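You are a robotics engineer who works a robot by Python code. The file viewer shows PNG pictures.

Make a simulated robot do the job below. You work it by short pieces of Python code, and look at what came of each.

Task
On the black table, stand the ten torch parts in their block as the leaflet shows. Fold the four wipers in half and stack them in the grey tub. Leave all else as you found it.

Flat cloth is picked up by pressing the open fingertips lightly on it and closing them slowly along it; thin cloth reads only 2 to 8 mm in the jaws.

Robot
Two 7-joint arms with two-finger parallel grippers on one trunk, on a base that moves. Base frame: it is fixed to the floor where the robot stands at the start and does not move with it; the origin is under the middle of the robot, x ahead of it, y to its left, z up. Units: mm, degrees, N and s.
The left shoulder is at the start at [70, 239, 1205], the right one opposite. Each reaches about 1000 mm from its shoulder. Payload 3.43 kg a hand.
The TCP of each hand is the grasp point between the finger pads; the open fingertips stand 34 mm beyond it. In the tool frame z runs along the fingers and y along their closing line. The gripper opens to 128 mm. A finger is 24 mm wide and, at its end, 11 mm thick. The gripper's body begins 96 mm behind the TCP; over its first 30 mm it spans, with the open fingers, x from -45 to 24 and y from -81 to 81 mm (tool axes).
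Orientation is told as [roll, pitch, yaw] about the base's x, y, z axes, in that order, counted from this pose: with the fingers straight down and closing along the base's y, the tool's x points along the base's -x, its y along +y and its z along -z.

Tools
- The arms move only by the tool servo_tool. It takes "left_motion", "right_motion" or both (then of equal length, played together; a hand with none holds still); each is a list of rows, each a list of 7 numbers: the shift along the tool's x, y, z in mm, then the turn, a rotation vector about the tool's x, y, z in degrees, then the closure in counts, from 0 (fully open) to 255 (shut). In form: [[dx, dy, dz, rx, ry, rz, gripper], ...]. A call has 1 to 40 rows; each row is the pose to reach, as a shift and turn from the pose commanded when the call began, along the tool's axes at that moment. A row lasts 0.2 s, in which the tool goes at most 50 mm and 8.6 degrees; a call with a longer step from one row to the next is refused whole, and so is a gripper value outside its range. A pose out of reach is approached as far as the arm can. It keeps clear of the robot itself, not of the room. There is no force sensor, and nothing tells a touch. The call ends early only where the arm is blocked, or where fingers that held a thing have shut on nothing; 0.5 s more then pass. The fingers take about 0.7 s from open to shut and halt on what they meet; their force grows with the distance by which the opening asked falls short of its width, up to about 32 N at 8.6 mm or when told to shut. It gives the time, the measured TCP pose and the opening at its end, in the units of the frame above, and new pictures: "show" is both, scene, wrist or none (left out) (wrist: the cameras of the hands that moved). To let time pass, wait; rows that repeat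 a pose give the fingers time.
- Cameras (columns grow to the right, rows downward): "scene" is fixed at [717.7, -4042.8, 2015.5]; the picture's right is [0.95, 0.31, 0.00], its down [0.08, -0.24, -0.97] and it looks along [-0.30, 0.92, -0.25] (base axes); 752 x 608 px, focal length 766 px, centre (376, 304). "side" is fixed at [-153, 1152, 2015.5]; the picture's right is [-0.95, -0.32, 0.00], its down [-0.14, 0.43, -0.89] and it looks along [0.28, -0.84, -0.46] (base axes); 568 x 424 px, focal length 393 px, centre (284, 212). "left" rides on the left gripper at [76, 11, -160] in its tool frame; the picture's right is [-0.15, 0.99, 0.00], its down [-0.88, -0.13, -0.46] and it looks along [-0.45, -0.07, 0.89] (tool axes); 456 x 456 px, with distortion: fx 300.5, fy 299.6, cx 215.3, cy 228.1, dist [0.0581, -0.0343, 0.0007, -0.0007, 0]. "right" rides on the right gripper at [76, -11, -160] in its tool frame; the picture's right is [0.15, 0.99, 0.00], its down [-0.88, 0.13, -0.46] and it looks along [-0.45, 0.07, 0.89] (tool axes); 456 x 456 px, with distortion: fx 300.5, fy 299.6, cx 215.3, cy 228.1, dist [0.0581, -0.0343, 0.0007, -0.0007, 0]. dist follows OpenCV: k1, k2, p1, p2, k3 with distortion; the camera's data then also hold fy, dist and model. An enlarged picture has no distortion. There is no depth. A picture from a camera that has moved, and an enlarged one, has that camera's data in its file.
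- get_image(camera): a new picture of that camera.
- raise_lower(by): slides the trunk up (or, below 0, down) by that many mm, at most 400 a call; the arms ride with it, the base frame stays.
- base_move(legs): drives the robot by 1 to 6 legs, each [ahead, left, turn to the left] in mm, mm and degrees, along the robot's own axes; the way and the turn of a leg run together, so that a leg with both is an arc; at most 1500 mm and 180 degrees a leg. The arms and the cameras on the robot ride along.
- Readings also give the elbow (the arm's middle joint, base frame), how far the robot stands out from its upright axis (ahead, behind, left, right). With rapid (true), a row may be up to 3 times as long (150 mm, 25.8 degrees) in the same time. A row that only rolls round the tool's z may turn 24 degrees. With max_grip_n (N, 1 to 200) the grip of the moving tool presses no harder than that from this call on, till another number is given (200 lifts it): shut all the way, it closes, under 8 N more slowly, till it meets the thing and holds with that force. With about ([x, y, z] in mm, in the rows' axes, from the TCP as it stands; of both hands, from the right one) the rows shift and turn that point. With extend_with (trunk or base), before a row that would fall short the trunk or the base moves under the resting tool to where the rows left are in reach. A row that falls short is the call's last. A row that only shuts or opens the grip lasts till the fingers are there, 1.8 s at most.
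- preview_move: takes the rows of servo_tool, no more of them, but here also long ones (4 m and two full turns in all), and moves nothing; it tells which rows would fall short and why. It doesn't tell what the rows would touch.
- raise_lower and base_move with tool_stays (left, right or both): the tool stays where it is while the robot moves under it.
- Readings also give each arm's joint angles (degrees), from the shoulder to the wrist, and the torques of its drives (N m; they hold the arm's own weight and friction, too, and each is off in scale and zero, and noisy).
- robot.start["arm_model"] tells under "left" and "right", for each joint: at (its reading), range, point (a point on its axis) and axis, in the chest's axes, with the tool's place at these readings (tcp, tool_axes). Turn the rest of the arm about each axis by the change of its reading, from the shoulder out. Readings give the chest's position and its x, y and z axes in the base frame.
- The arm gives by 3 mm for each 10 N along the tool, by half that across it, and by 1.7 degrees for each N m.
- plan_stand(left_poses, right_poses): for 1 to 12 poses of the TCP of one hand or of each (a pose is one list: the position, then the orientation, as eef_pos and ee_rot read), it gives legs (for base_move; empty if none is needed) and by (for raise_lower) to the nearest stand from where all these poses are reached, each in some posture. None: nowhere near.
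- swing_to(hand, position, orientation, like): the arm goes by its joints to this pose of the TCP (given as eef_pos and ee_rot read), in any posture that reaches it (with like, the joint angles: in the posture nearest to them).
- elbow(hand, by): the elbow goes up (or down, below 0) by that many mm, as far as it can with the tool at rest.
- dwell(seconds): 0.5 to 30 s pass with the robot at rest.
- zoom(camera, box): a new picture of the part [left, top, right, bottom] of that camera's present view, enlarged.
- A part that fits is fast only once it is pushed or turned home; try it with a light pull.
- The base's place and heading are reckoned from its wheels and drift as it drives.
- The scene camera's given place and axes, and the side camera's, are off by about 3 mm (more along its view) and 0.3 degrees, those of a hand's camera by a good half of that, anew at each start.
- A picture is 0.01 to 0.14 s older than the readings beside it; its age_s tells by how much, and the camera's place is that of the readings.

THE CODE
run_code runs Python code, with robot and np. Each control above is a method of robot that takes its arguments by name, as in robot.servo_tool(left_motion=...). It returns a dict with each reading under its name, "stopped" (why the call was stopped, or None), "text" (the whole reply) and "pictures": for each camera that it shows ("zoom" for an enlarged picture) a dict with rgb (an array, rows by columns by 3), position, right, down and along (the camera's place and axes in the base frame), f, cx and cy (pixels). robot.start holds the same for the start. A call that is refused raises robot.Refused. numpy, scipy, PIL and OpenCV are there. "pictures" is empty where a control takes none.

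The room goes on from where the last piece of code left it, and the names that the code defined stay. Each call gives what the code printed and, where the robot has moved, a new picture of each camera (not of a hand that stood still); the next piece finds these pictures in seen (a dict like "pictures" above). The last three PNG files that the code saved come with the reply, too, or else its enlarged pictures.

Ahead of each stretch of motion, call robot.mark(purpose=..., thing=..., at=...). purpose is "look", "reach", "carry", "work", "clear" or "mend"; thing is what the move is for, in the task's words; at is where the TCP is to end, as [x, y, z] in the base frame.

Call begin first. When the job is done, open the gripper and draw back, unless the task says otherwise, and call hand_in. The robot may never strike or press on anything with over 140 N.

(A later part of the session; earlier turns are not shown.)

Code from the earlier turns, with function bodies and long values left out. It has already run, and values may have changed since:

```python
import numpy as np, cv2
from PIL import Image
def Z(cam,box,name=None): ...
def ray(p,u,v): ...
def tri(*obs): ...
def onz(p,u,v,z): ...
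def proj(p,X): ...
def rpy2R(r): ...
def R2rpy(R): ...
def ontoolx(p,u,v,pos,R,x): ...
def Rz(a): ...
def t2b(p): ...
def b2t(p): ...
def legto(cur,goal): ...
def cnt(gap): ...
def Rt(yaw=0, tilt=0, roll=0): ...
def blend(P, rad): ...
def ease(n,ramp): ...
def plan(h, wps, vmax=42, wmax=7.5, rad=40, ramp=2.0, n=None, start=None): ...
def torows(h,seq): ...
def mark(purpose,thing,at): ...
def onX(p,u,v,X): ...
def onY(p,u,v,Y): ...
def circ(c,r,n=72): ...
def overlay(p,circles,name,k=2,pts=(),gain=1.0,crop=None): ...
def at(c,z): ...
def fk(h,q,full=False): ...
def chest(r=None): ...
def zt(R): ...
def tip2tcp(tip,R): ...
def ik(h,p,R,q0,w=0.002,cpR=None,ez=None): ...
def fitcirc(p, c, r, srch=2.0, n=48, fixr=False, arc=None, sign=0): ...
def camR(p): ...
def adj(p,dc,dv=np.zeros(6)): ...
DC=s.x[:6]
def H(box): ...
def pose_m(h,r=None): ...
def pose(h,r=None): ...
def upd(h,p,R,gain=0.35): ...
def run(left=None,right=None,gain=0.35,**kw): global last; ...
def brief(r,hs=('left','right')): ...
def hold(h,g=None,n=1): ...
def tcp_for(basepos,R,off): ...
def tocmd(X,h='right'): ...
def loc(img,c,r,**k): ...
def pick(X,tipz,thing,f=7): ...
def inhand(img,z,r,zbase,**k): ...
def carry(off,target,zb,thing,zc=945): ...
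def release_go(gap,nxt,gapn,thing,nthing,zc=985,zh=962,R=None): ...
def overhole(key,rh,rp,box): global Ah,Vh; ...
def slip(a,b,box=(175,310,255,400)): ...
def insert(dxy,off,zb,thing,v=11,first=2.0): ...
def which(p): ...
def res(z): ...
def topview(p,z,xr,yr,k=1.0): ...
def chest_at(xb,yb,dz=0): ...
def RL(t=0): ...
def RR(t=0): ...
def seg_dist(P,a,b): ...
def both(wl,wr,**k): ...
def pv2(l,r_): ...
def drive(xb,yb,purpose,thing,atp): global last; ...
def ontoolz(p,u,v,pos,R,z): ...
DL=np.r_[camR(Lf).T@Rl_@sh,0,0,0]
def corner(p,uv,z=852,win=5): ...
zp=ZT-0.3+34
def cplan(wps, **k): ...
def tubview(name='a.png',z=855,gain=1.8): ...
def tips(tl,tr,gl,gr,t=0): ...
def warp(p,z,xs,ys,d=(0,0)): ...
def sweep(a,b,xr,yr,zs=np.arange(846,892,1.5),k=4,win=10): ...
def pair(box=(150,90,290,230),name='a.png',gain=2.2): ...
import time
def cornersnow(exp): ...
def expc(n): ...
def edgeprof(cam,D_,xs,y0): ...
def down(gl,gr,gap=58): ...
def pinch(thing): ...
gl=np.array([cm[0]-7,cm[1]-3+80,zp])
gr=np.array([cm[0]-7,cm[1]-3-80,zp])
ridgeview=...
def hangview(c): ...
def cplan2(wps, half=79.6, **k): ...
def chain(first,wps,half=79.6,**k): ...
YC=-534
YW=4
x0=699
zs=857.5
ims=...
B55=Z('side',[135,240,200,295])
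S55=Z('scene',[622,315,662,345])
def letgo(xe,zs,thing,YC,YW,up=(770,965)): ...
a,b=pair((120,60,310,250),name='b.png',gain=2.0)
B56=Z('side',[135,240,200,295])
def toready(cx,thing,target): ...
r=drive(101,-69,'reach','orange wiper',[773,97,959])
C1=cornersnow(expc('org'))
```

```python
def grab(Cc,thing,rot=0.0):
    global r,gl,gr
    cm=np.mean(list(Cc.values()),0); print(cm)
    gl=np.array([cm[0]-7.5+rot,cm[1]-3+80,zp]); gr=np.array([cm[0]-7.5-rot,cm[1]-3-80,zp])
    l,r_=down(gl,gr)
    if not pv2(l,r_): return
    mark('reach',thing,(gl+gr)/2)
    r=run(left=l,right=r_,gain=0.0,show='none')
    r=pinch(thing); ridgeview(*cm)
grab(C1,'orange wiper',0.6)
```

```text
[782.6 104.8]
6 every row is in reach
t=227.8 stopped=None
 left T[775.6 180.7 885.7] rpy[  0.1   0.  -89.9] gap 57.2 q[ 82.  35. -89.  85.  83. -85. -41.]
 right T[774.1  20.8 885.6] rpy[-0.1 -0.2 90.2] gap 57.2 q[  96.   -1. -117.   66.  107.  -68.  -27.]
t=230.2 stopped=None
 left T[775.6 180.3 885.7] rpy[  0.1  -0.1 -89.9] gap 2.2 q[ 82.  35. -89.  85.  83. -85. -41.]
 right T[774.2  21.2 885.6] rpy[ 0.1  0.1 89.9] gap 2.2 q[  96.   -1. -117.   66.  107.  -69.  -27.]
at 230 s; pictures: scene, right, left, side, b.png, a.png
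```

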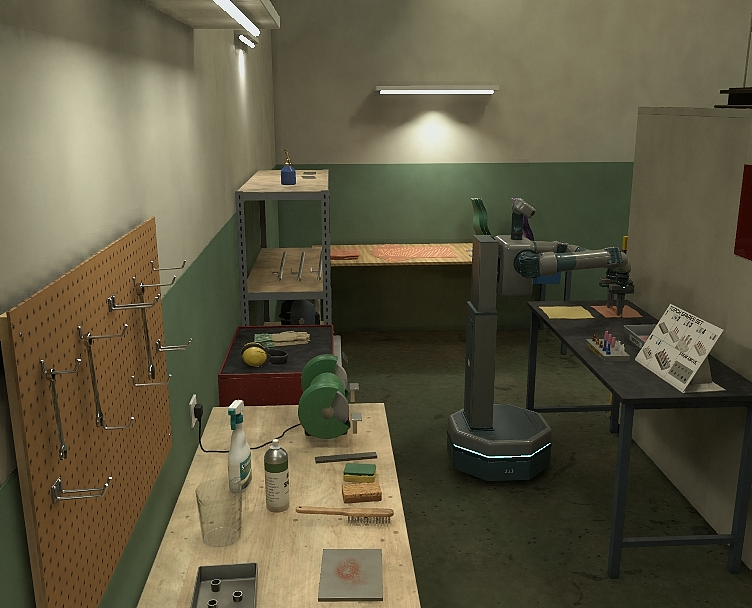

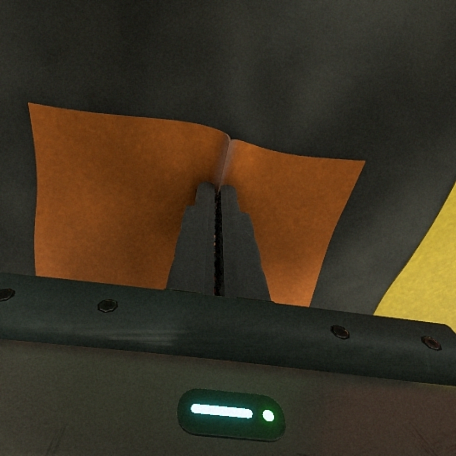

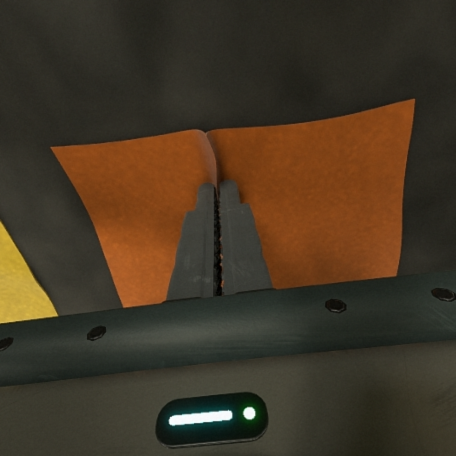

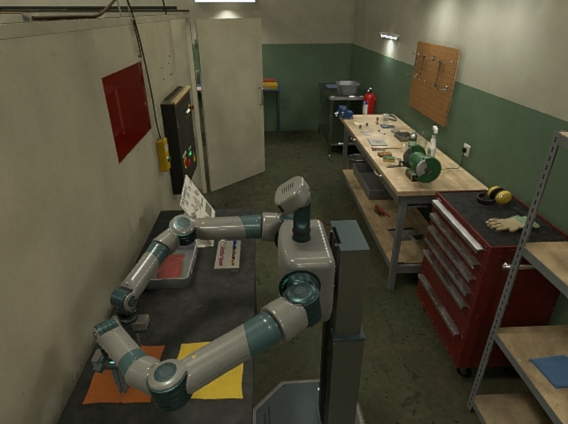

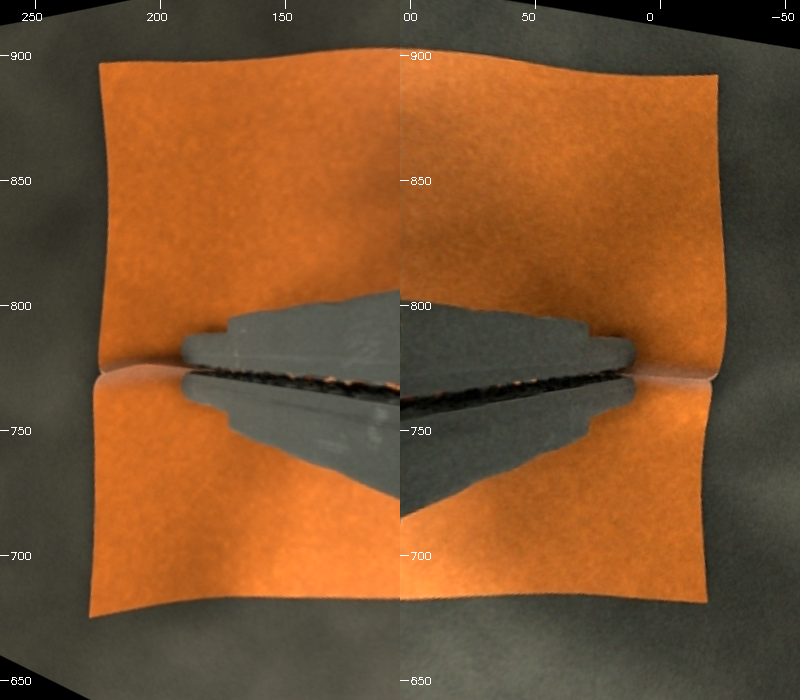

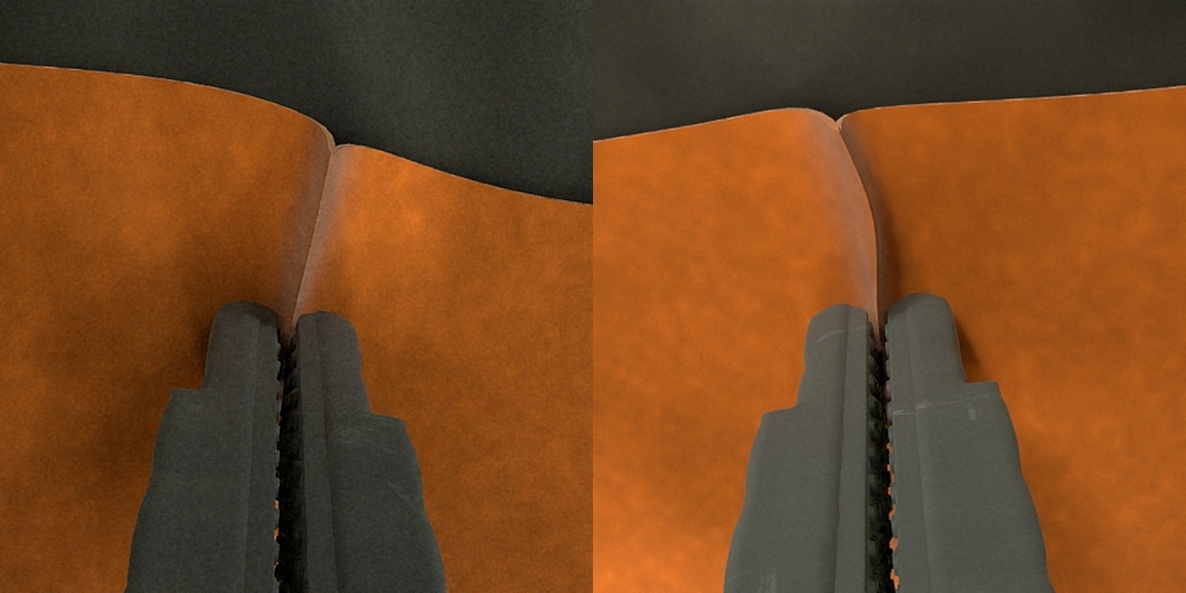

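```python
def liftgo(thing,via):
    c0=(gl+gr)/2
    l,r_=cplan2([([c0[0]+via,c0[1]-8,985],0,0,None),([700,-160,1062],0,2,None)],half=79.8,vmax=36,rad=70)
    if not pv2(l,r_): return None
    mark('carry',thing,[700,-160,1096])
    return run(left=l,right=r_,gain=0.3)
r=liftgo('orange wiper',-5); print(b2t(r['right_elbow']))
S57,a57,b57=hangview([700,-160,1062])
if r['left_finger_gap']>1.5 and r['right_finger_gap']>1.5:
    r=drive(101,-362,'carry','orange wiper',[700,-480,1096]); print(b2t(r['right_elbow']))
```

```text
13 every row is in reach
t=234.1 stopped=None
 left T[ 696.8  -81.7 1096. ] rpy[  0.    0.  -88.1] gap 2.2 q[ 99.  10. -83.  87.  98. -99. -11.]
 right T[ 702.8 -240.8 1095.3] rpy[ 0.1  0.  91.7] gap 2.2 q[ 120.   36. -114.  101.  112.  -81.  -33.]
[ 499.9 -511.2 1376. ]
[0.4943504254143566, -311.3834093488568, -1.0]
t=237.0 stopped=None
 left T[ 701.2 -409.2 1095.9] rpy[  0.    0.1 -88.7] gap 2.2 q[ 99.  10. -83.  87.  98. -99. -11.]
 right T[ 705.1 -568.6 1095.6] rpy[ 0.1 -0.3 91.6] gap 2.2 q[ 119.   36. -113.  101.  112.  -81.  -33.]
base [ 100.8 -370.4    0. ] 22.3 None
[ 498.8 -837.1 1375. ]
at 237 s; pictures: scene, right, left, side, b.png, a.png
```

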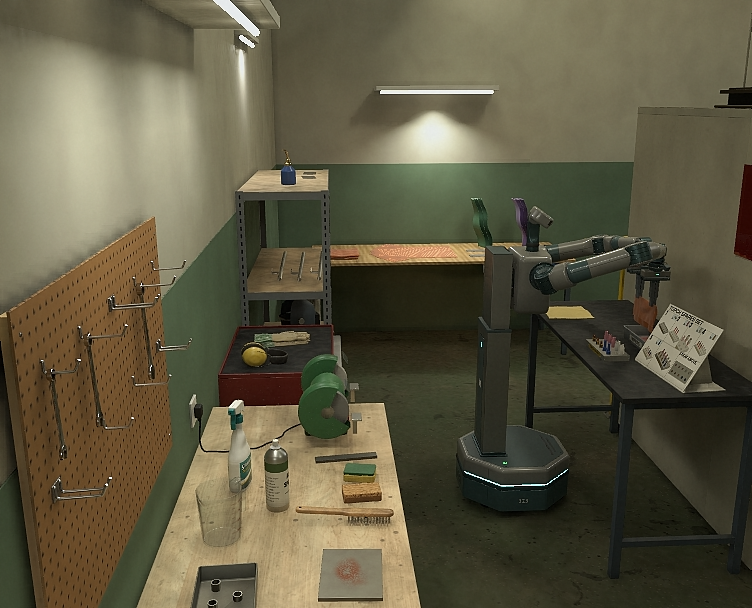

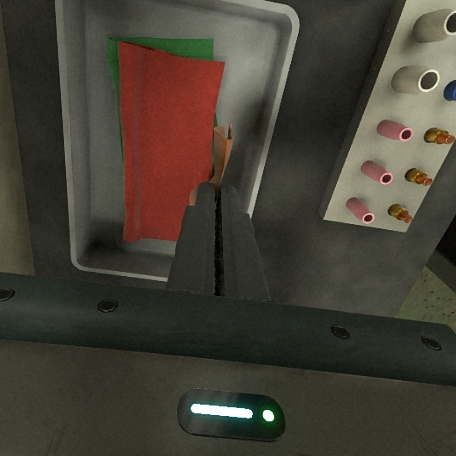

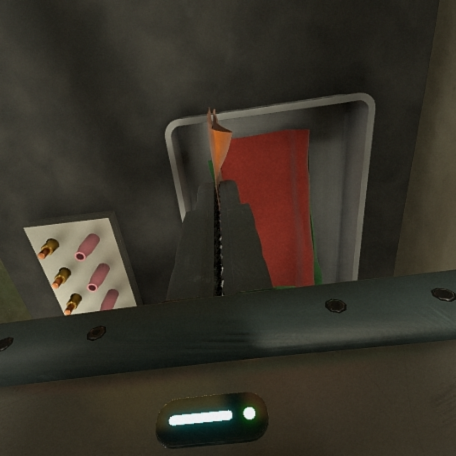

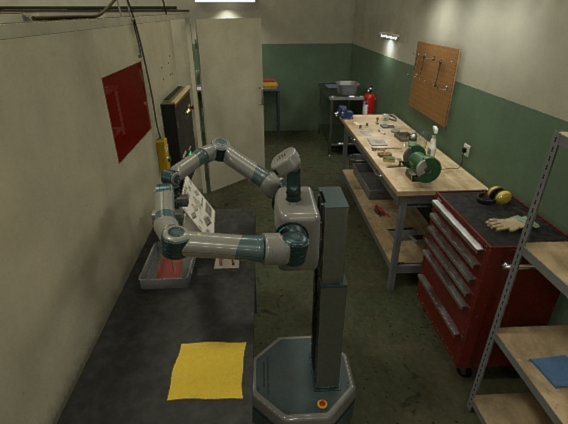

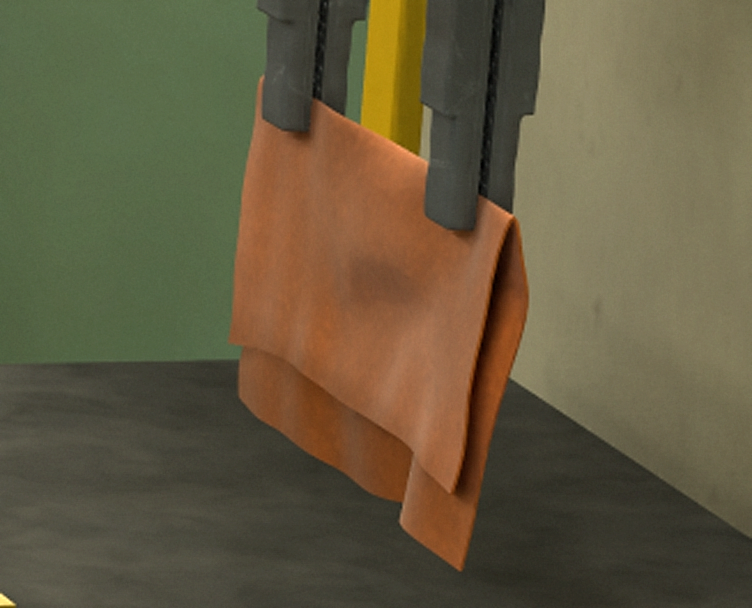

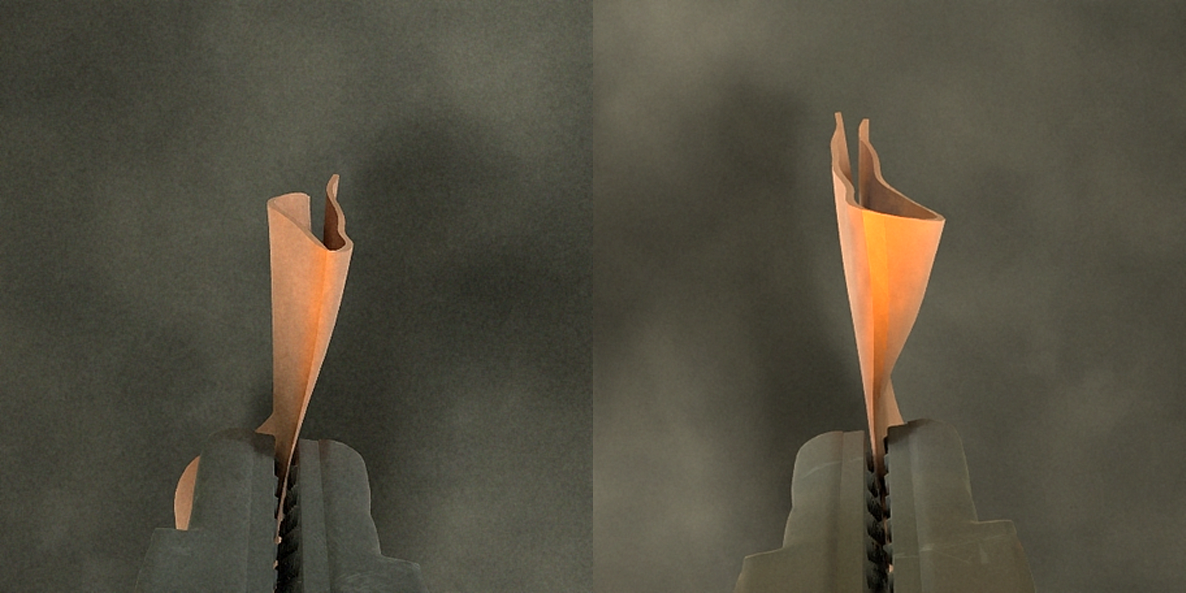

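```python
def stackmap(ch=0):
    Ra=H([100,110,240,250]); Lb=adj(Z('left',[200,120,340,260]),DL)
    sw=lambda p:{**p,'rgb':p['rgb'][:,:,[ch,ch,ch]]}
    xs,ys,Zm,Sm=sweep(sw(Ra),sw(Lb),(730,835),(-540,-430),zs=np.arange(850,915,0.75),k=3,win=12)
    np.set_printoptions(precision=0,linewidth=220); print('   Y',ys[15::30])
    for i in range(9,len(xs),18): print(xs[i],np.where(Sm[i,15::30]>0.4,Zm[i,15::30],np.nan))
    np.set_printoptions(precision=1)
stackmap()
Rn=adj(robot.get_image(camera='right')['pictures']['right'],DC); Ln=adj(robot.get_image(camera='left')['pictures']['left'],DL)
print('red nearR',corner(Rn,(224,62),858),'green R',corner(Rn,(213,39),855),'fold R',b2t(onz(Rn,118,41,870)),'fold L',b2t(onz(Ln,310,128,870)))
Image.fromarray(np.clip(np.hstack([topview(Ln,860,(640,880),(-540,-360),3),topview(Rn,860,(640,880),(-700,-520),3)])*1.5,0,255).astype(np.uint8)).save('a.png')
S58=Z('scene',[622,315,662,345]); Image.fromarray(np.clip(S58['rgb']*2.0,0,255).astype(np.uint8)).save('c.png')
B58=Z('side',[135,240,200,295]); Image.fromarray(np.clip(B58['rgb']*2.0,0,255).astype(np.uint8)).save('b.png')
```

```text
Y [-435. -445. -455. -465. -475. -485. -495. -505. -515. -525. -535.]
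831.9999999999997 [859.  nan  nan  nan 850. 852. 852. 850. 850. 850. 858.]
825.999999999999 [864. 858. 863. 866. 854. 852. 852. 850. 850. 862. 866.]
819.9999999999983 [870. 867. 866. 871. 864. 867. 860. 852. 850. 862. 866.]
813.9999999999976 [871. 875. 869. 871. 876. 878. 878. 863. 869. 866. 868.]
807.9999999999969 [872. 876. 870. 872. 878. 878. 878. 878. 878. 872. 870.]
801.9999999999962 [876. 877. 878. 878. 878. 901. 914. 878. 878. 878. 878.]
795.9999999999956 [876. 892. 914. 879. 876. 910. 914. 914. 894. 883. 877.]
789.9999999999949 [862.  nan 907. 860. 860. 910. 903. 860. 860. 860. 860.]
783.9999999999942 [861. 860. 860. 860. 860. 860. 860. 859. 860. 859. 859.]
777.9999999999935 [860. 860. 860. 859. 859. 859. 859. 859. 859. 858. 859.]
771.9999999999928 [860. 860. 859. 859. 858. 859. 858. 859. 859. 858. 859.]
765.9999999999922 [861. 860. 859. 859. 858. 858. 858. 858. 859. 858. 858.]
759.9999999999915 [861. 860. 859. 858. 858. 858. 858. 858. 858. 858. 858.]
753.9999999999908 [861. 860. 859. 858. 858. 859. 858. 858. 858. 858. 858.]
747.9999999999901 [861. 860. 859. 858. 858. 859. 859.  nan  nan  nan  nan]
741.9999999999894 [ nan  nan  nan 858. 859. 859.  nan  nan  nan  nan  nan]
735.9999999999887 [ nan  nan  nan  nan 859. 859.  nan  nan  nan  nan  nan]
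red nearR [ 710.1 -656.   858. ] green R [ 725.2 -676.1  855. ] fold R [ 826.5 -654.4  870. ] fold L [ 814.8 -407.   870. ]
at 237 s; pictures: a.png, c.png, b.png
```

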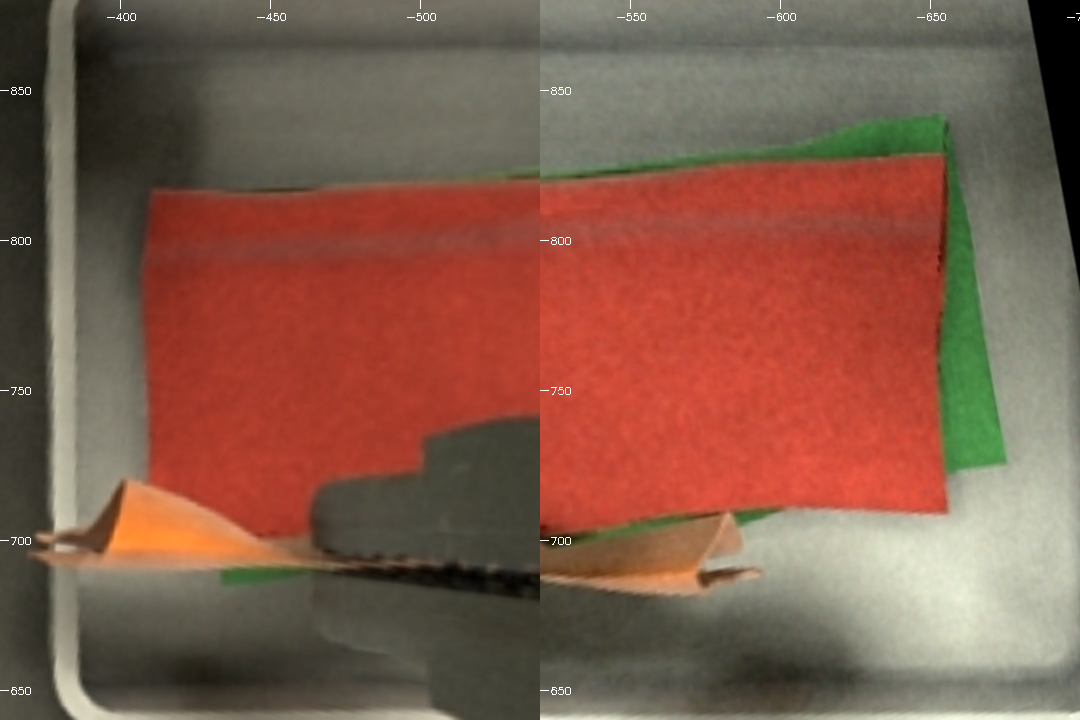

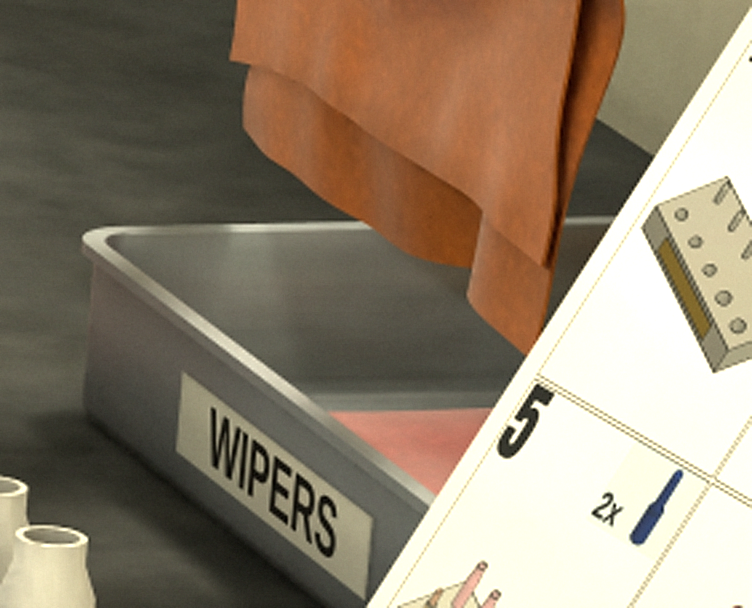

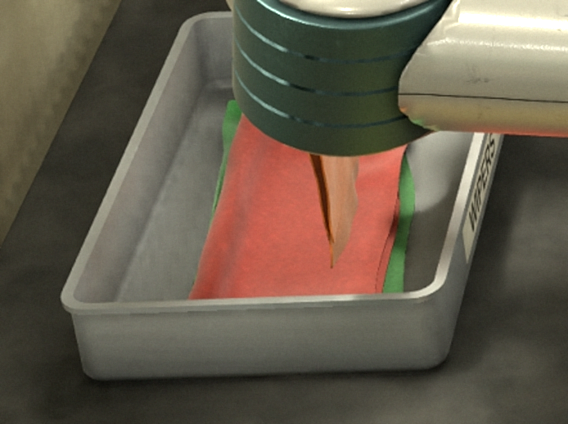

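```python
def lay(x0,zs,YC,YW,thing,dend=86,zend=23):
    s1=cplan2([([x0+2,YC+4,1045],0,YW,None),([x0,YC,zs+124],0,YW,None),([x0+5,YC,zs+98],0,YW,None),([x0+50,YC,zs+49],0,YW,None),([x0+dend,YC,zs+zend],-4,YW,None)],half=79.8,vmax=21,rad=[0,30,12,12,15,0])
    for a,b in zip(*s1): print(b2t((a[0]+b[0])/2)-[0,0,34])
    if not pv2(*s1): return None
    mark('carry',thing,[x0+dend,YC,zs+zend+34])
    r=run(left=s1[0],right=s1[1],gain=0.3); print(b2t(r['right_elbow'])); return r
x0=692.5; zs=859.5; YC=-531; YW=3.5
r=lay(x0,zs,YC,YW,'orange wiper')
tubview(z=861,gain=1.4)
a=H([185,70,365,250]); b=adj(Z('left',[70,70,250,250]),DL)
ims=[np.clip(cv2.resize(x['rgb'],None,fx=1.5,fy=1.5,interpolation=cv2.INTER_CUBIC)*1.8,0,255).astype(np.uint8) for x in (a,b)]
Image.fromarray(np.hstack(ims)).save('b.png')
```

```text
[ 701.6 -495.9 1058.7]
[ 697.9 -512.  1049.8]
[ 694.9 -524.4 1034.1]
[ 693.5 -529.  1014.4]
[ 692.9 -530.3  994.1]
[ 694.4 -531.   973.8]
[ 701.  -531.   954.6]
[ 714.3 -531.   939.2]
[ 728.1 -531.   924.1]
[ 742.5 -531.   909.7]
[ 758.8 -530.9  897.4]
[ 774.4 -530.9  886.8]
[ 780.9 -530.9  882.4]
13 every row is in reach
t=240.1 stopped=None
 left T[ 775.8 -450.3  916.6] rpy[ -3.9   0.1 -86.5] gap 2.2 q[ 85.  -0. -90.  62.  89. -89. -25.]
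 right T[ 785.4 -609.1  916.6] rpy[ 4.  -0.1 93.7] gap 2.2 q[ 100.   32. -117.   82.  105.  -73.  -49.]
[ 549.3 -813.1 1262. ]
at 240 s; pictures: scene, right, left, side, a.png, b.png
```

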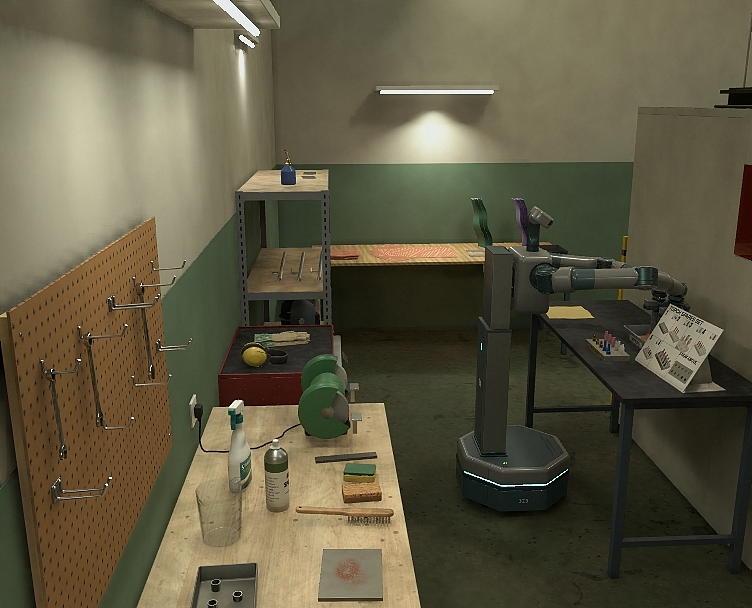

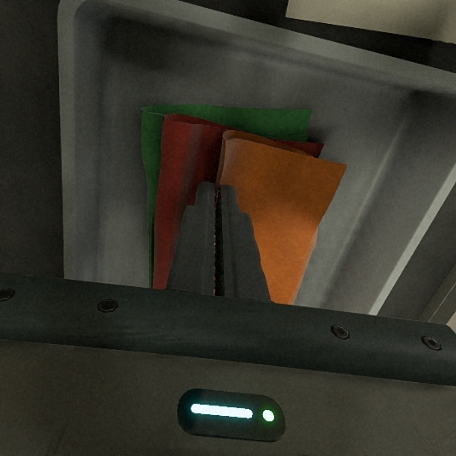

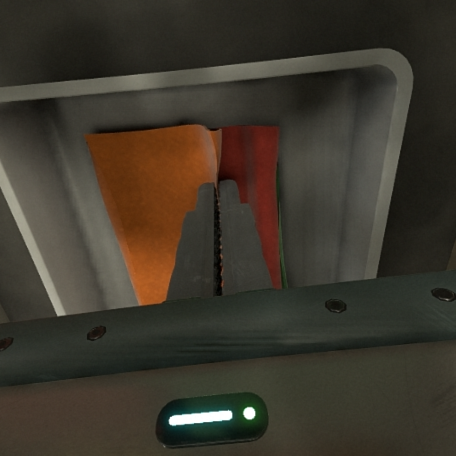

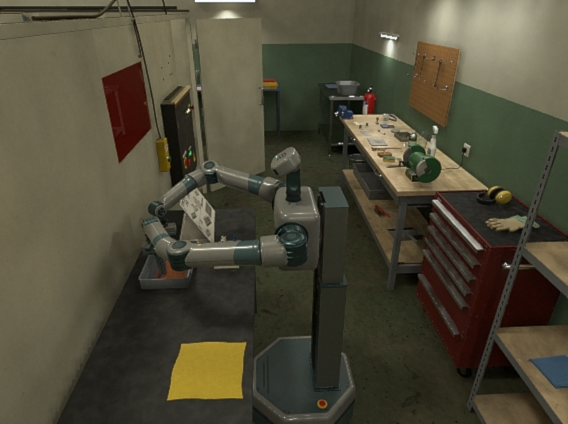

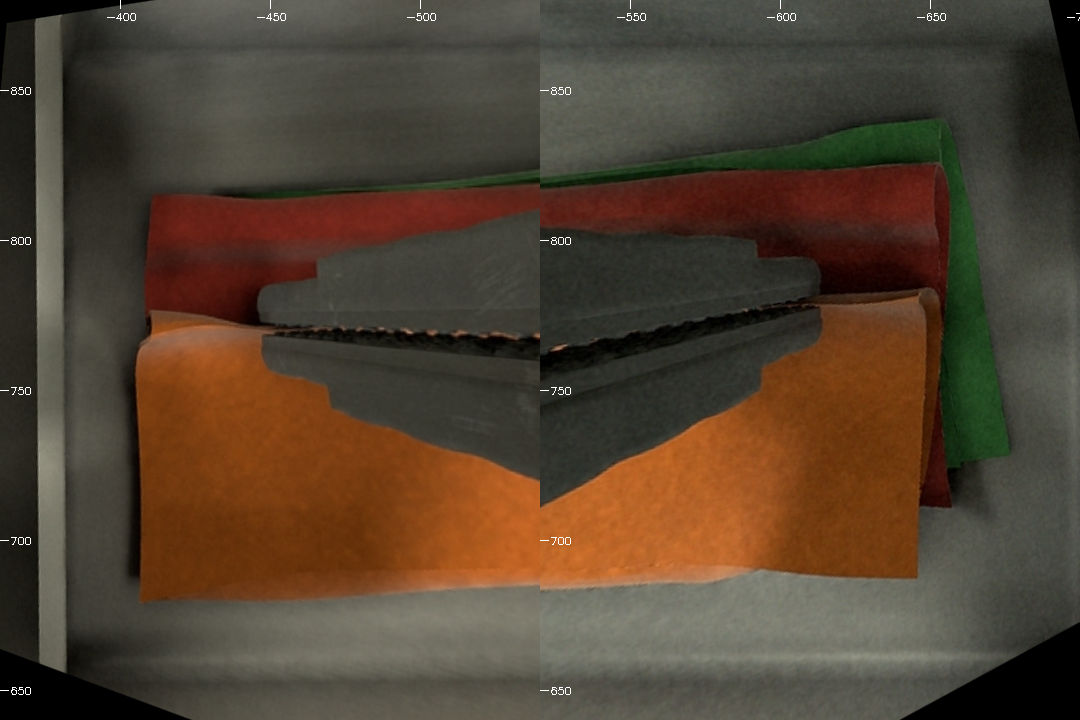

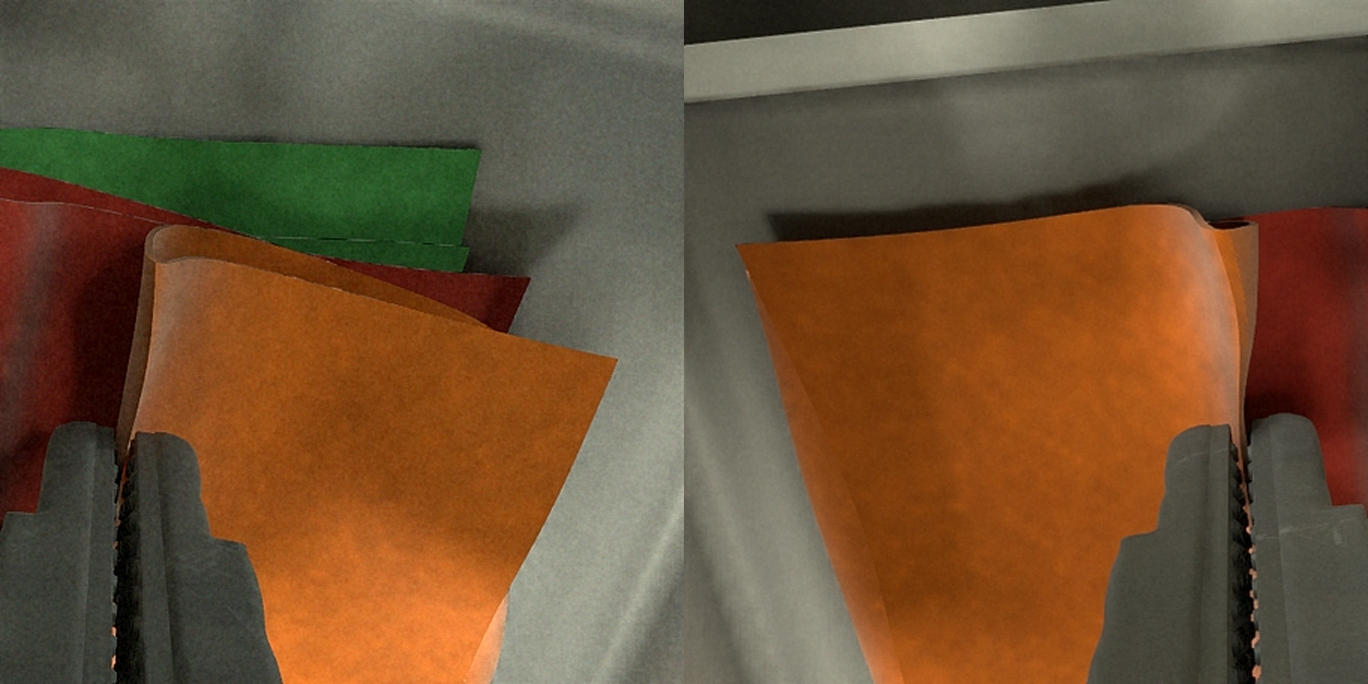

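```python
B59=Z('side',[150,250,200,292]); Image.fromarray(np.clip(B59['rgb']*2.0,0,255).astype(np.uint8)).save('b.png')
S59=Z('scene',[622,315,662,345]); Image.fromarray(np.clip(S59['rgb']*2.0,0,255).astype(np.uint8)).save('c.png')
```

```text
at 240 s; pictures: b.png, c.png
```

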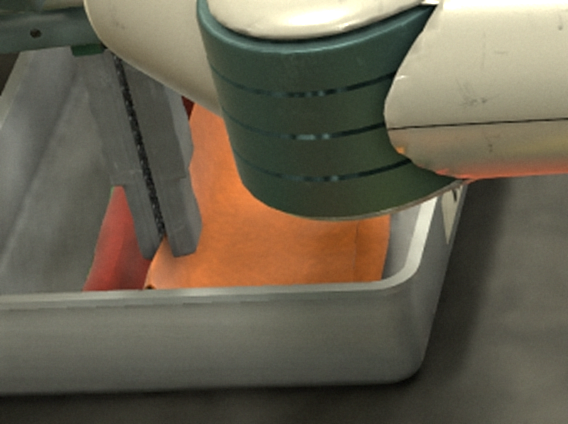

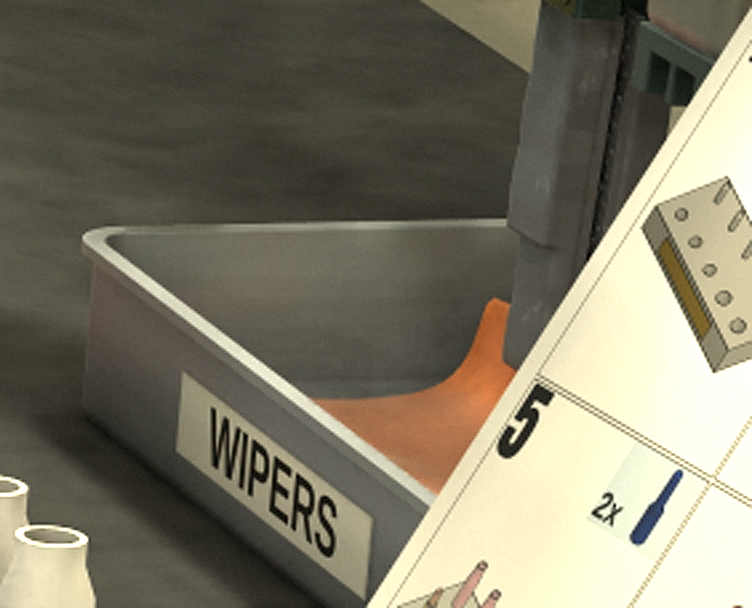

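```python
l,r_=cplan2([([735,YC,935],0,YW,None),([685,YC+2,1012],0,YW,None)],half=79.8,vmax=28,rad=50)
mark('mend','orange wiper',[685,YC,1046])
r=run(left=l,right=r_,gain=0.3); print(b2t(r['right_elbow']))
S60,a60,b60=hangview([685,YC,1012])
```

```text
t=242.3 stopped=None
 left T[ 680.4 -448.3 1046.2] rpy[  0.   -0.3 -86.6] gap 2.2 q[ 96.   6. -86.  89.  95. -95.  -4.]
 right T[ 690.  -607.8 1045.7] rpy[ 0.2  0.2 93.5] gap 2.2 q[ 117.   41. -116.  106.  107.  -78.  -35.]
[ 486.  -871.8 1348. ]
at 243 s; pictures: scene, right, left, side, b.png, a.png
```

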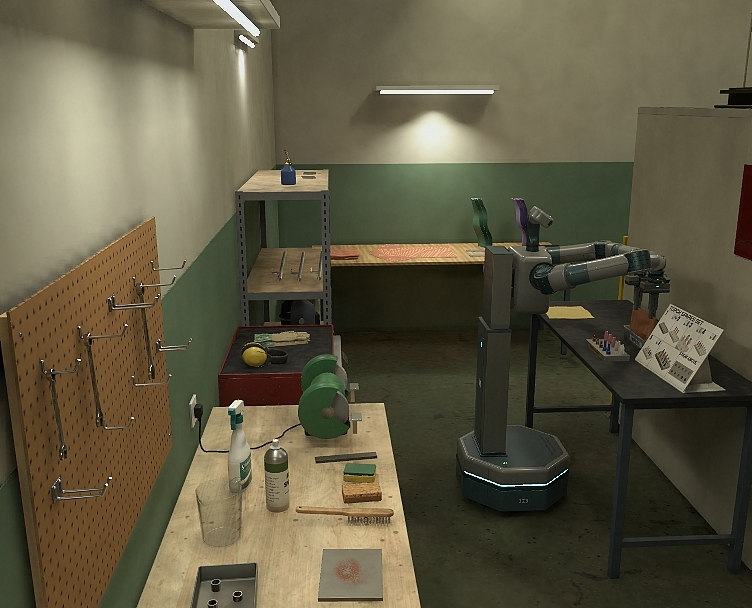

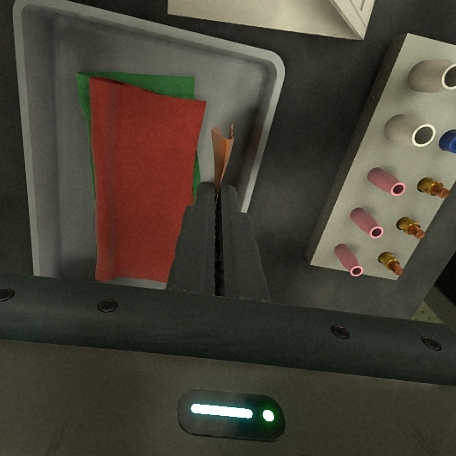

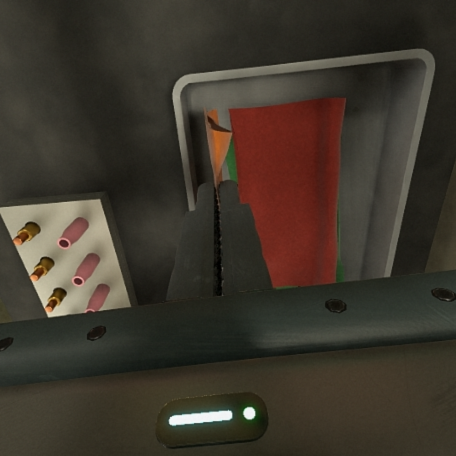

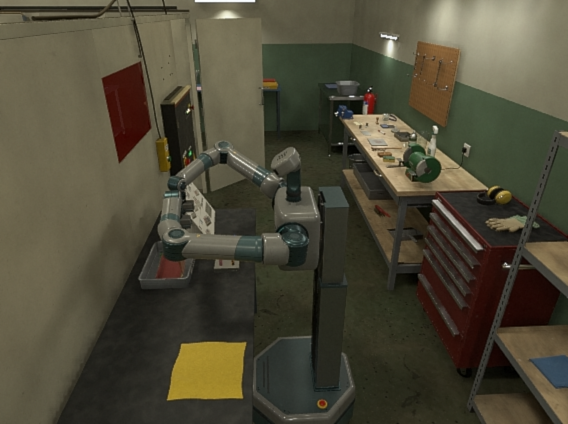

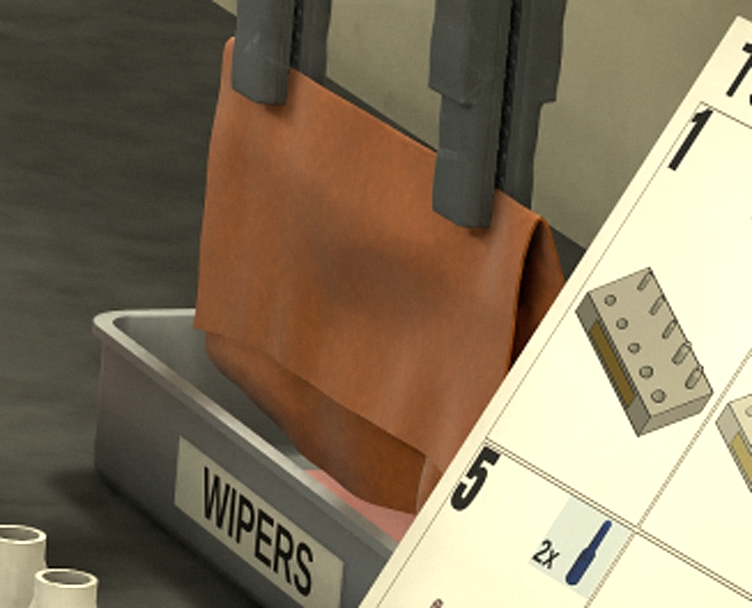

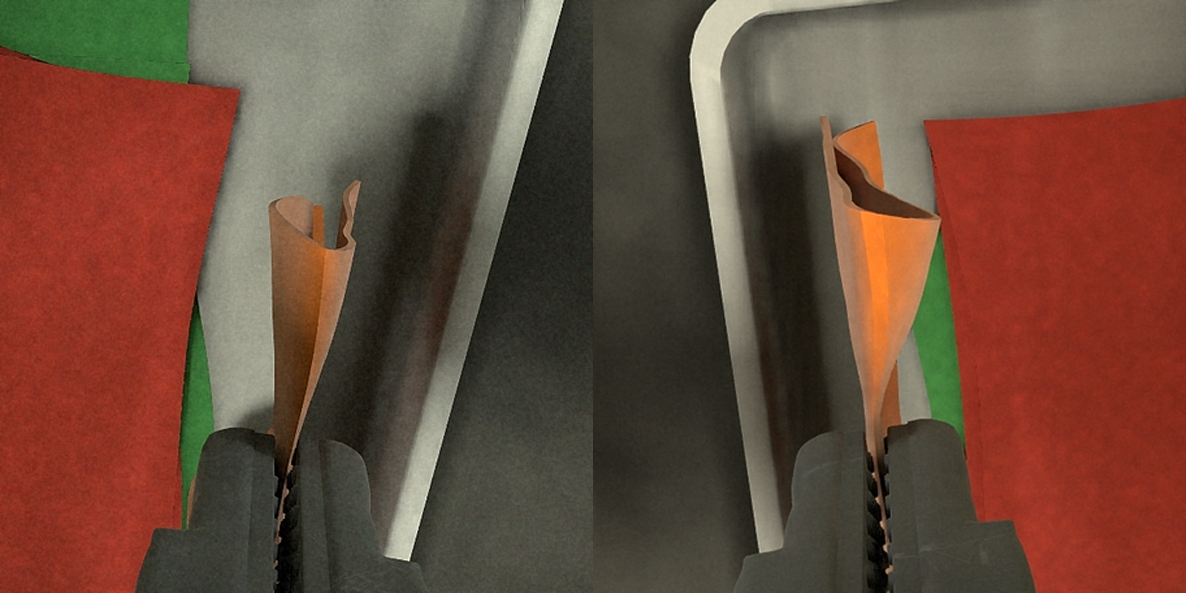

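```python
time.sleep(1.5)
S61,a61,b61=hangview([685,YC,1012])
print(robot.get_image(camera='left')['text'][:40])
```

```text
taken
at 244 s; pictures: b.png, a.png
```

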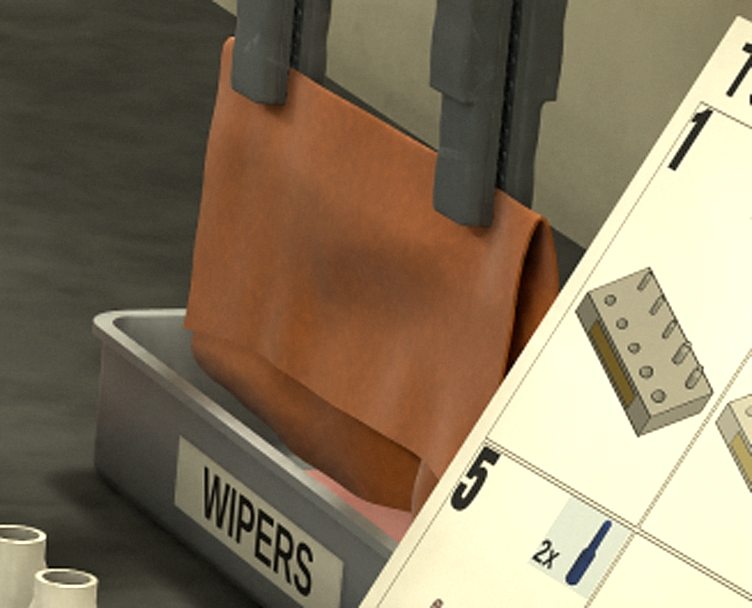

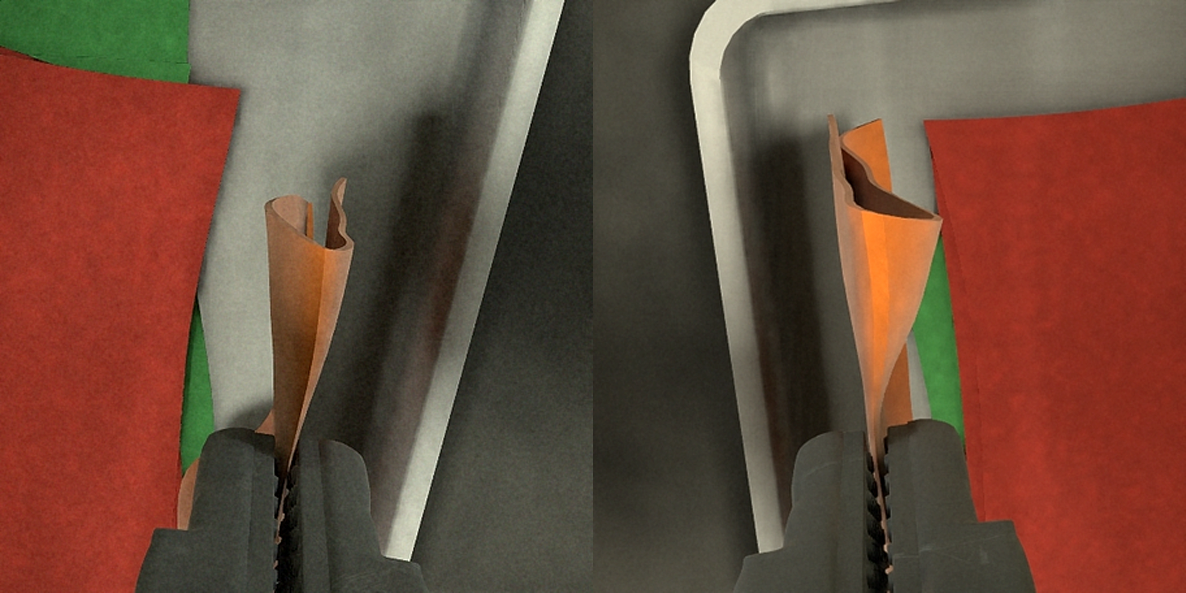

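```python
l,r_=cplan2([([668,YC+2,1048],0,YW,None),([612,YC+2,1046],0,YW,None),([610,YC+2,1009],0,YW,None),([688,YC+1,1008],0,YW,None)],half=79.8,vmax=22,rad=16)
for a,b in zip(l,r_): print(b2t((a[0]+b[0])/2)-[0,0,34])
if pv2(l,r_):
    mark('mend','orange wiper',[688,YC,1042])
    r=run(left=l,right=r_,gain=0.3); print(b2t(r['right_elbow']))
    time.sleep(1.0)
    S61,a61,b61=hangview([688,YC,1008])
```

```text
[ 681.7 -528.8 1019. ]
[ 673.6 -528.9 1036. ]
[ 657.4 -529.  1047.2]
[ 637.1 -529.  1046.9]
[ 617.3 -529.  1043.4]
[ 610.9 -529.  1025. ]
[ 620.7 -529.1 1009.4]
[ 641.  -529.4 1008.6]
[ 661.4 -529.7 1008.3]
[ 680.2 -529.9 1008.1]
[ 688. -530. 1008.]
11 every row is in reach
t=246.8 stopped=None
 left T[ 683.1 -450.1 1041.6] rpy[ -0.3   0.3 -86.6] gap 2.2 q[ 95.   6. -85.  87.  95. -96.  -5.]
 right T[ 692.7 -609.  1041.8] rpy[ 0.1  0.1 93.5] gap 2.2 q[ 116.   41. -116.  106.  107.  -77.  -35.]
[ 486.9 -872.2 1346. ]
at 247 s; pictures: scene, right, left, side, b.png, a.png
```

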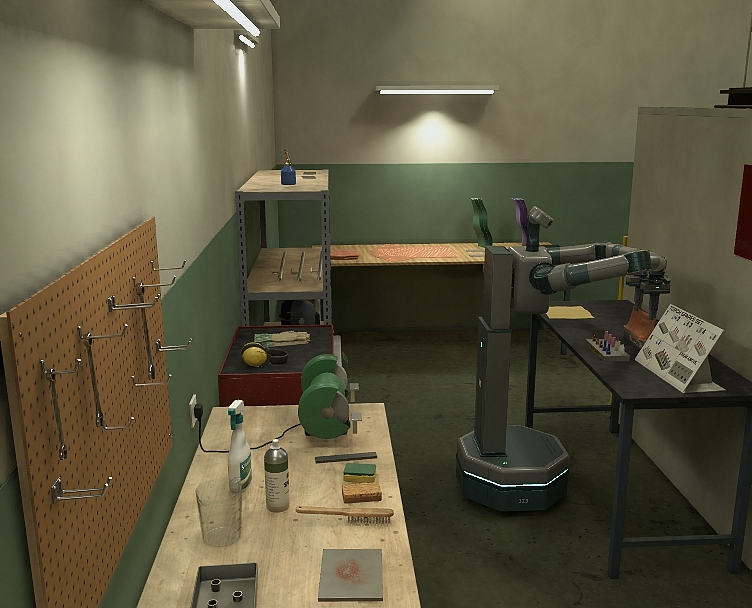

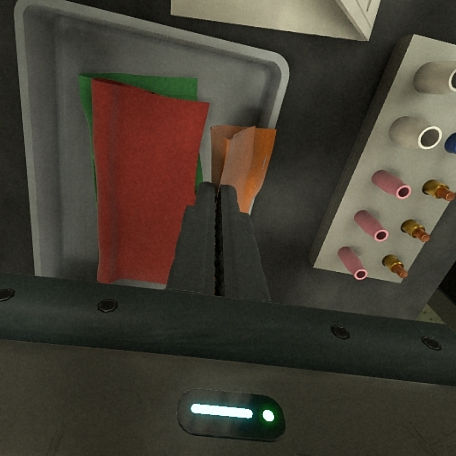

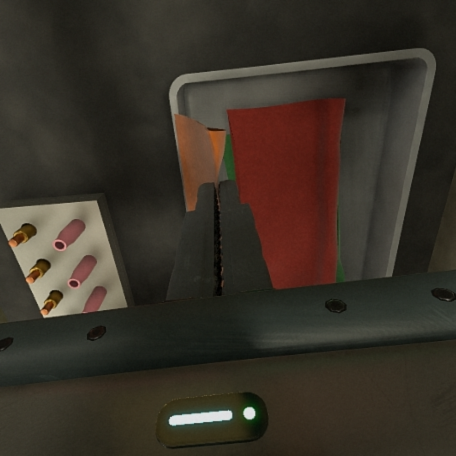

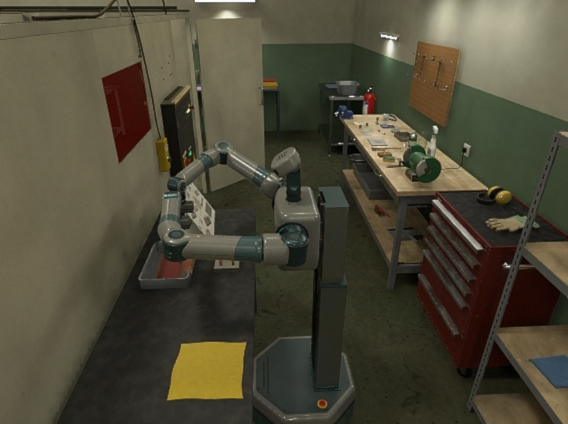

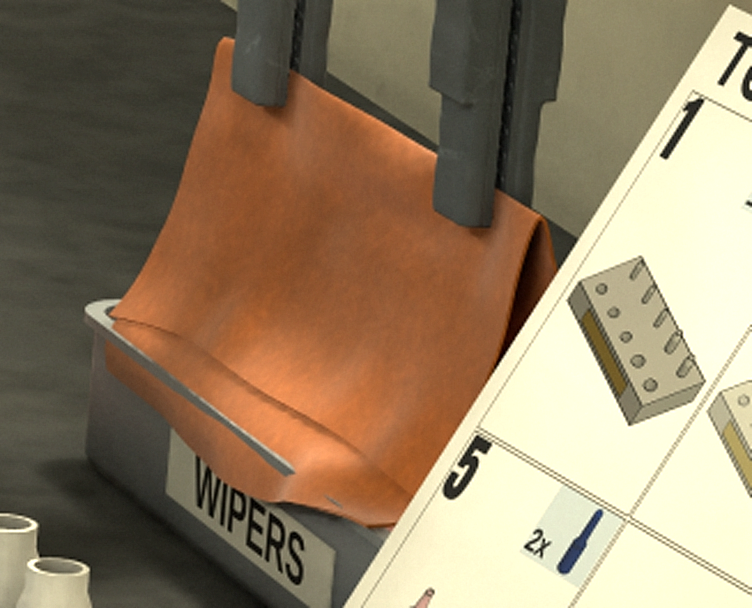

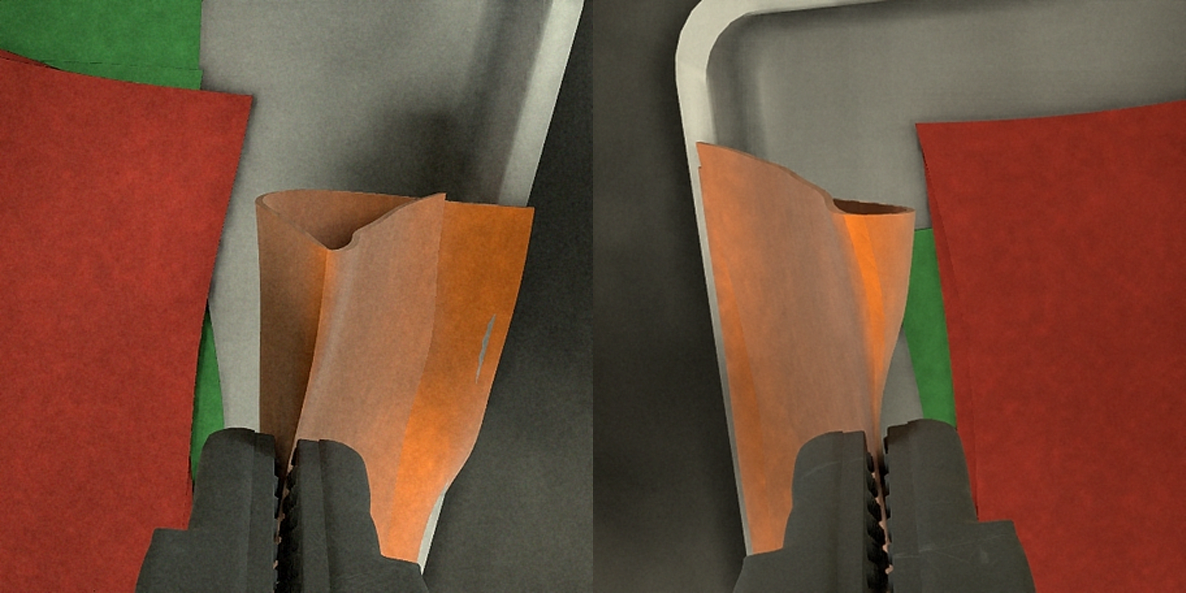

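```python
import inspect
S,a,b=hangview([688,-530,1008])
s2=Z('side',[125,200,215,295]); Image.fromarray(np.clip(s2['rgb']*1.5,0,255).astype(np.uint8)).save('c.png')
```

```text
at 247 s; pictures: b.png, a.png, c.png
```

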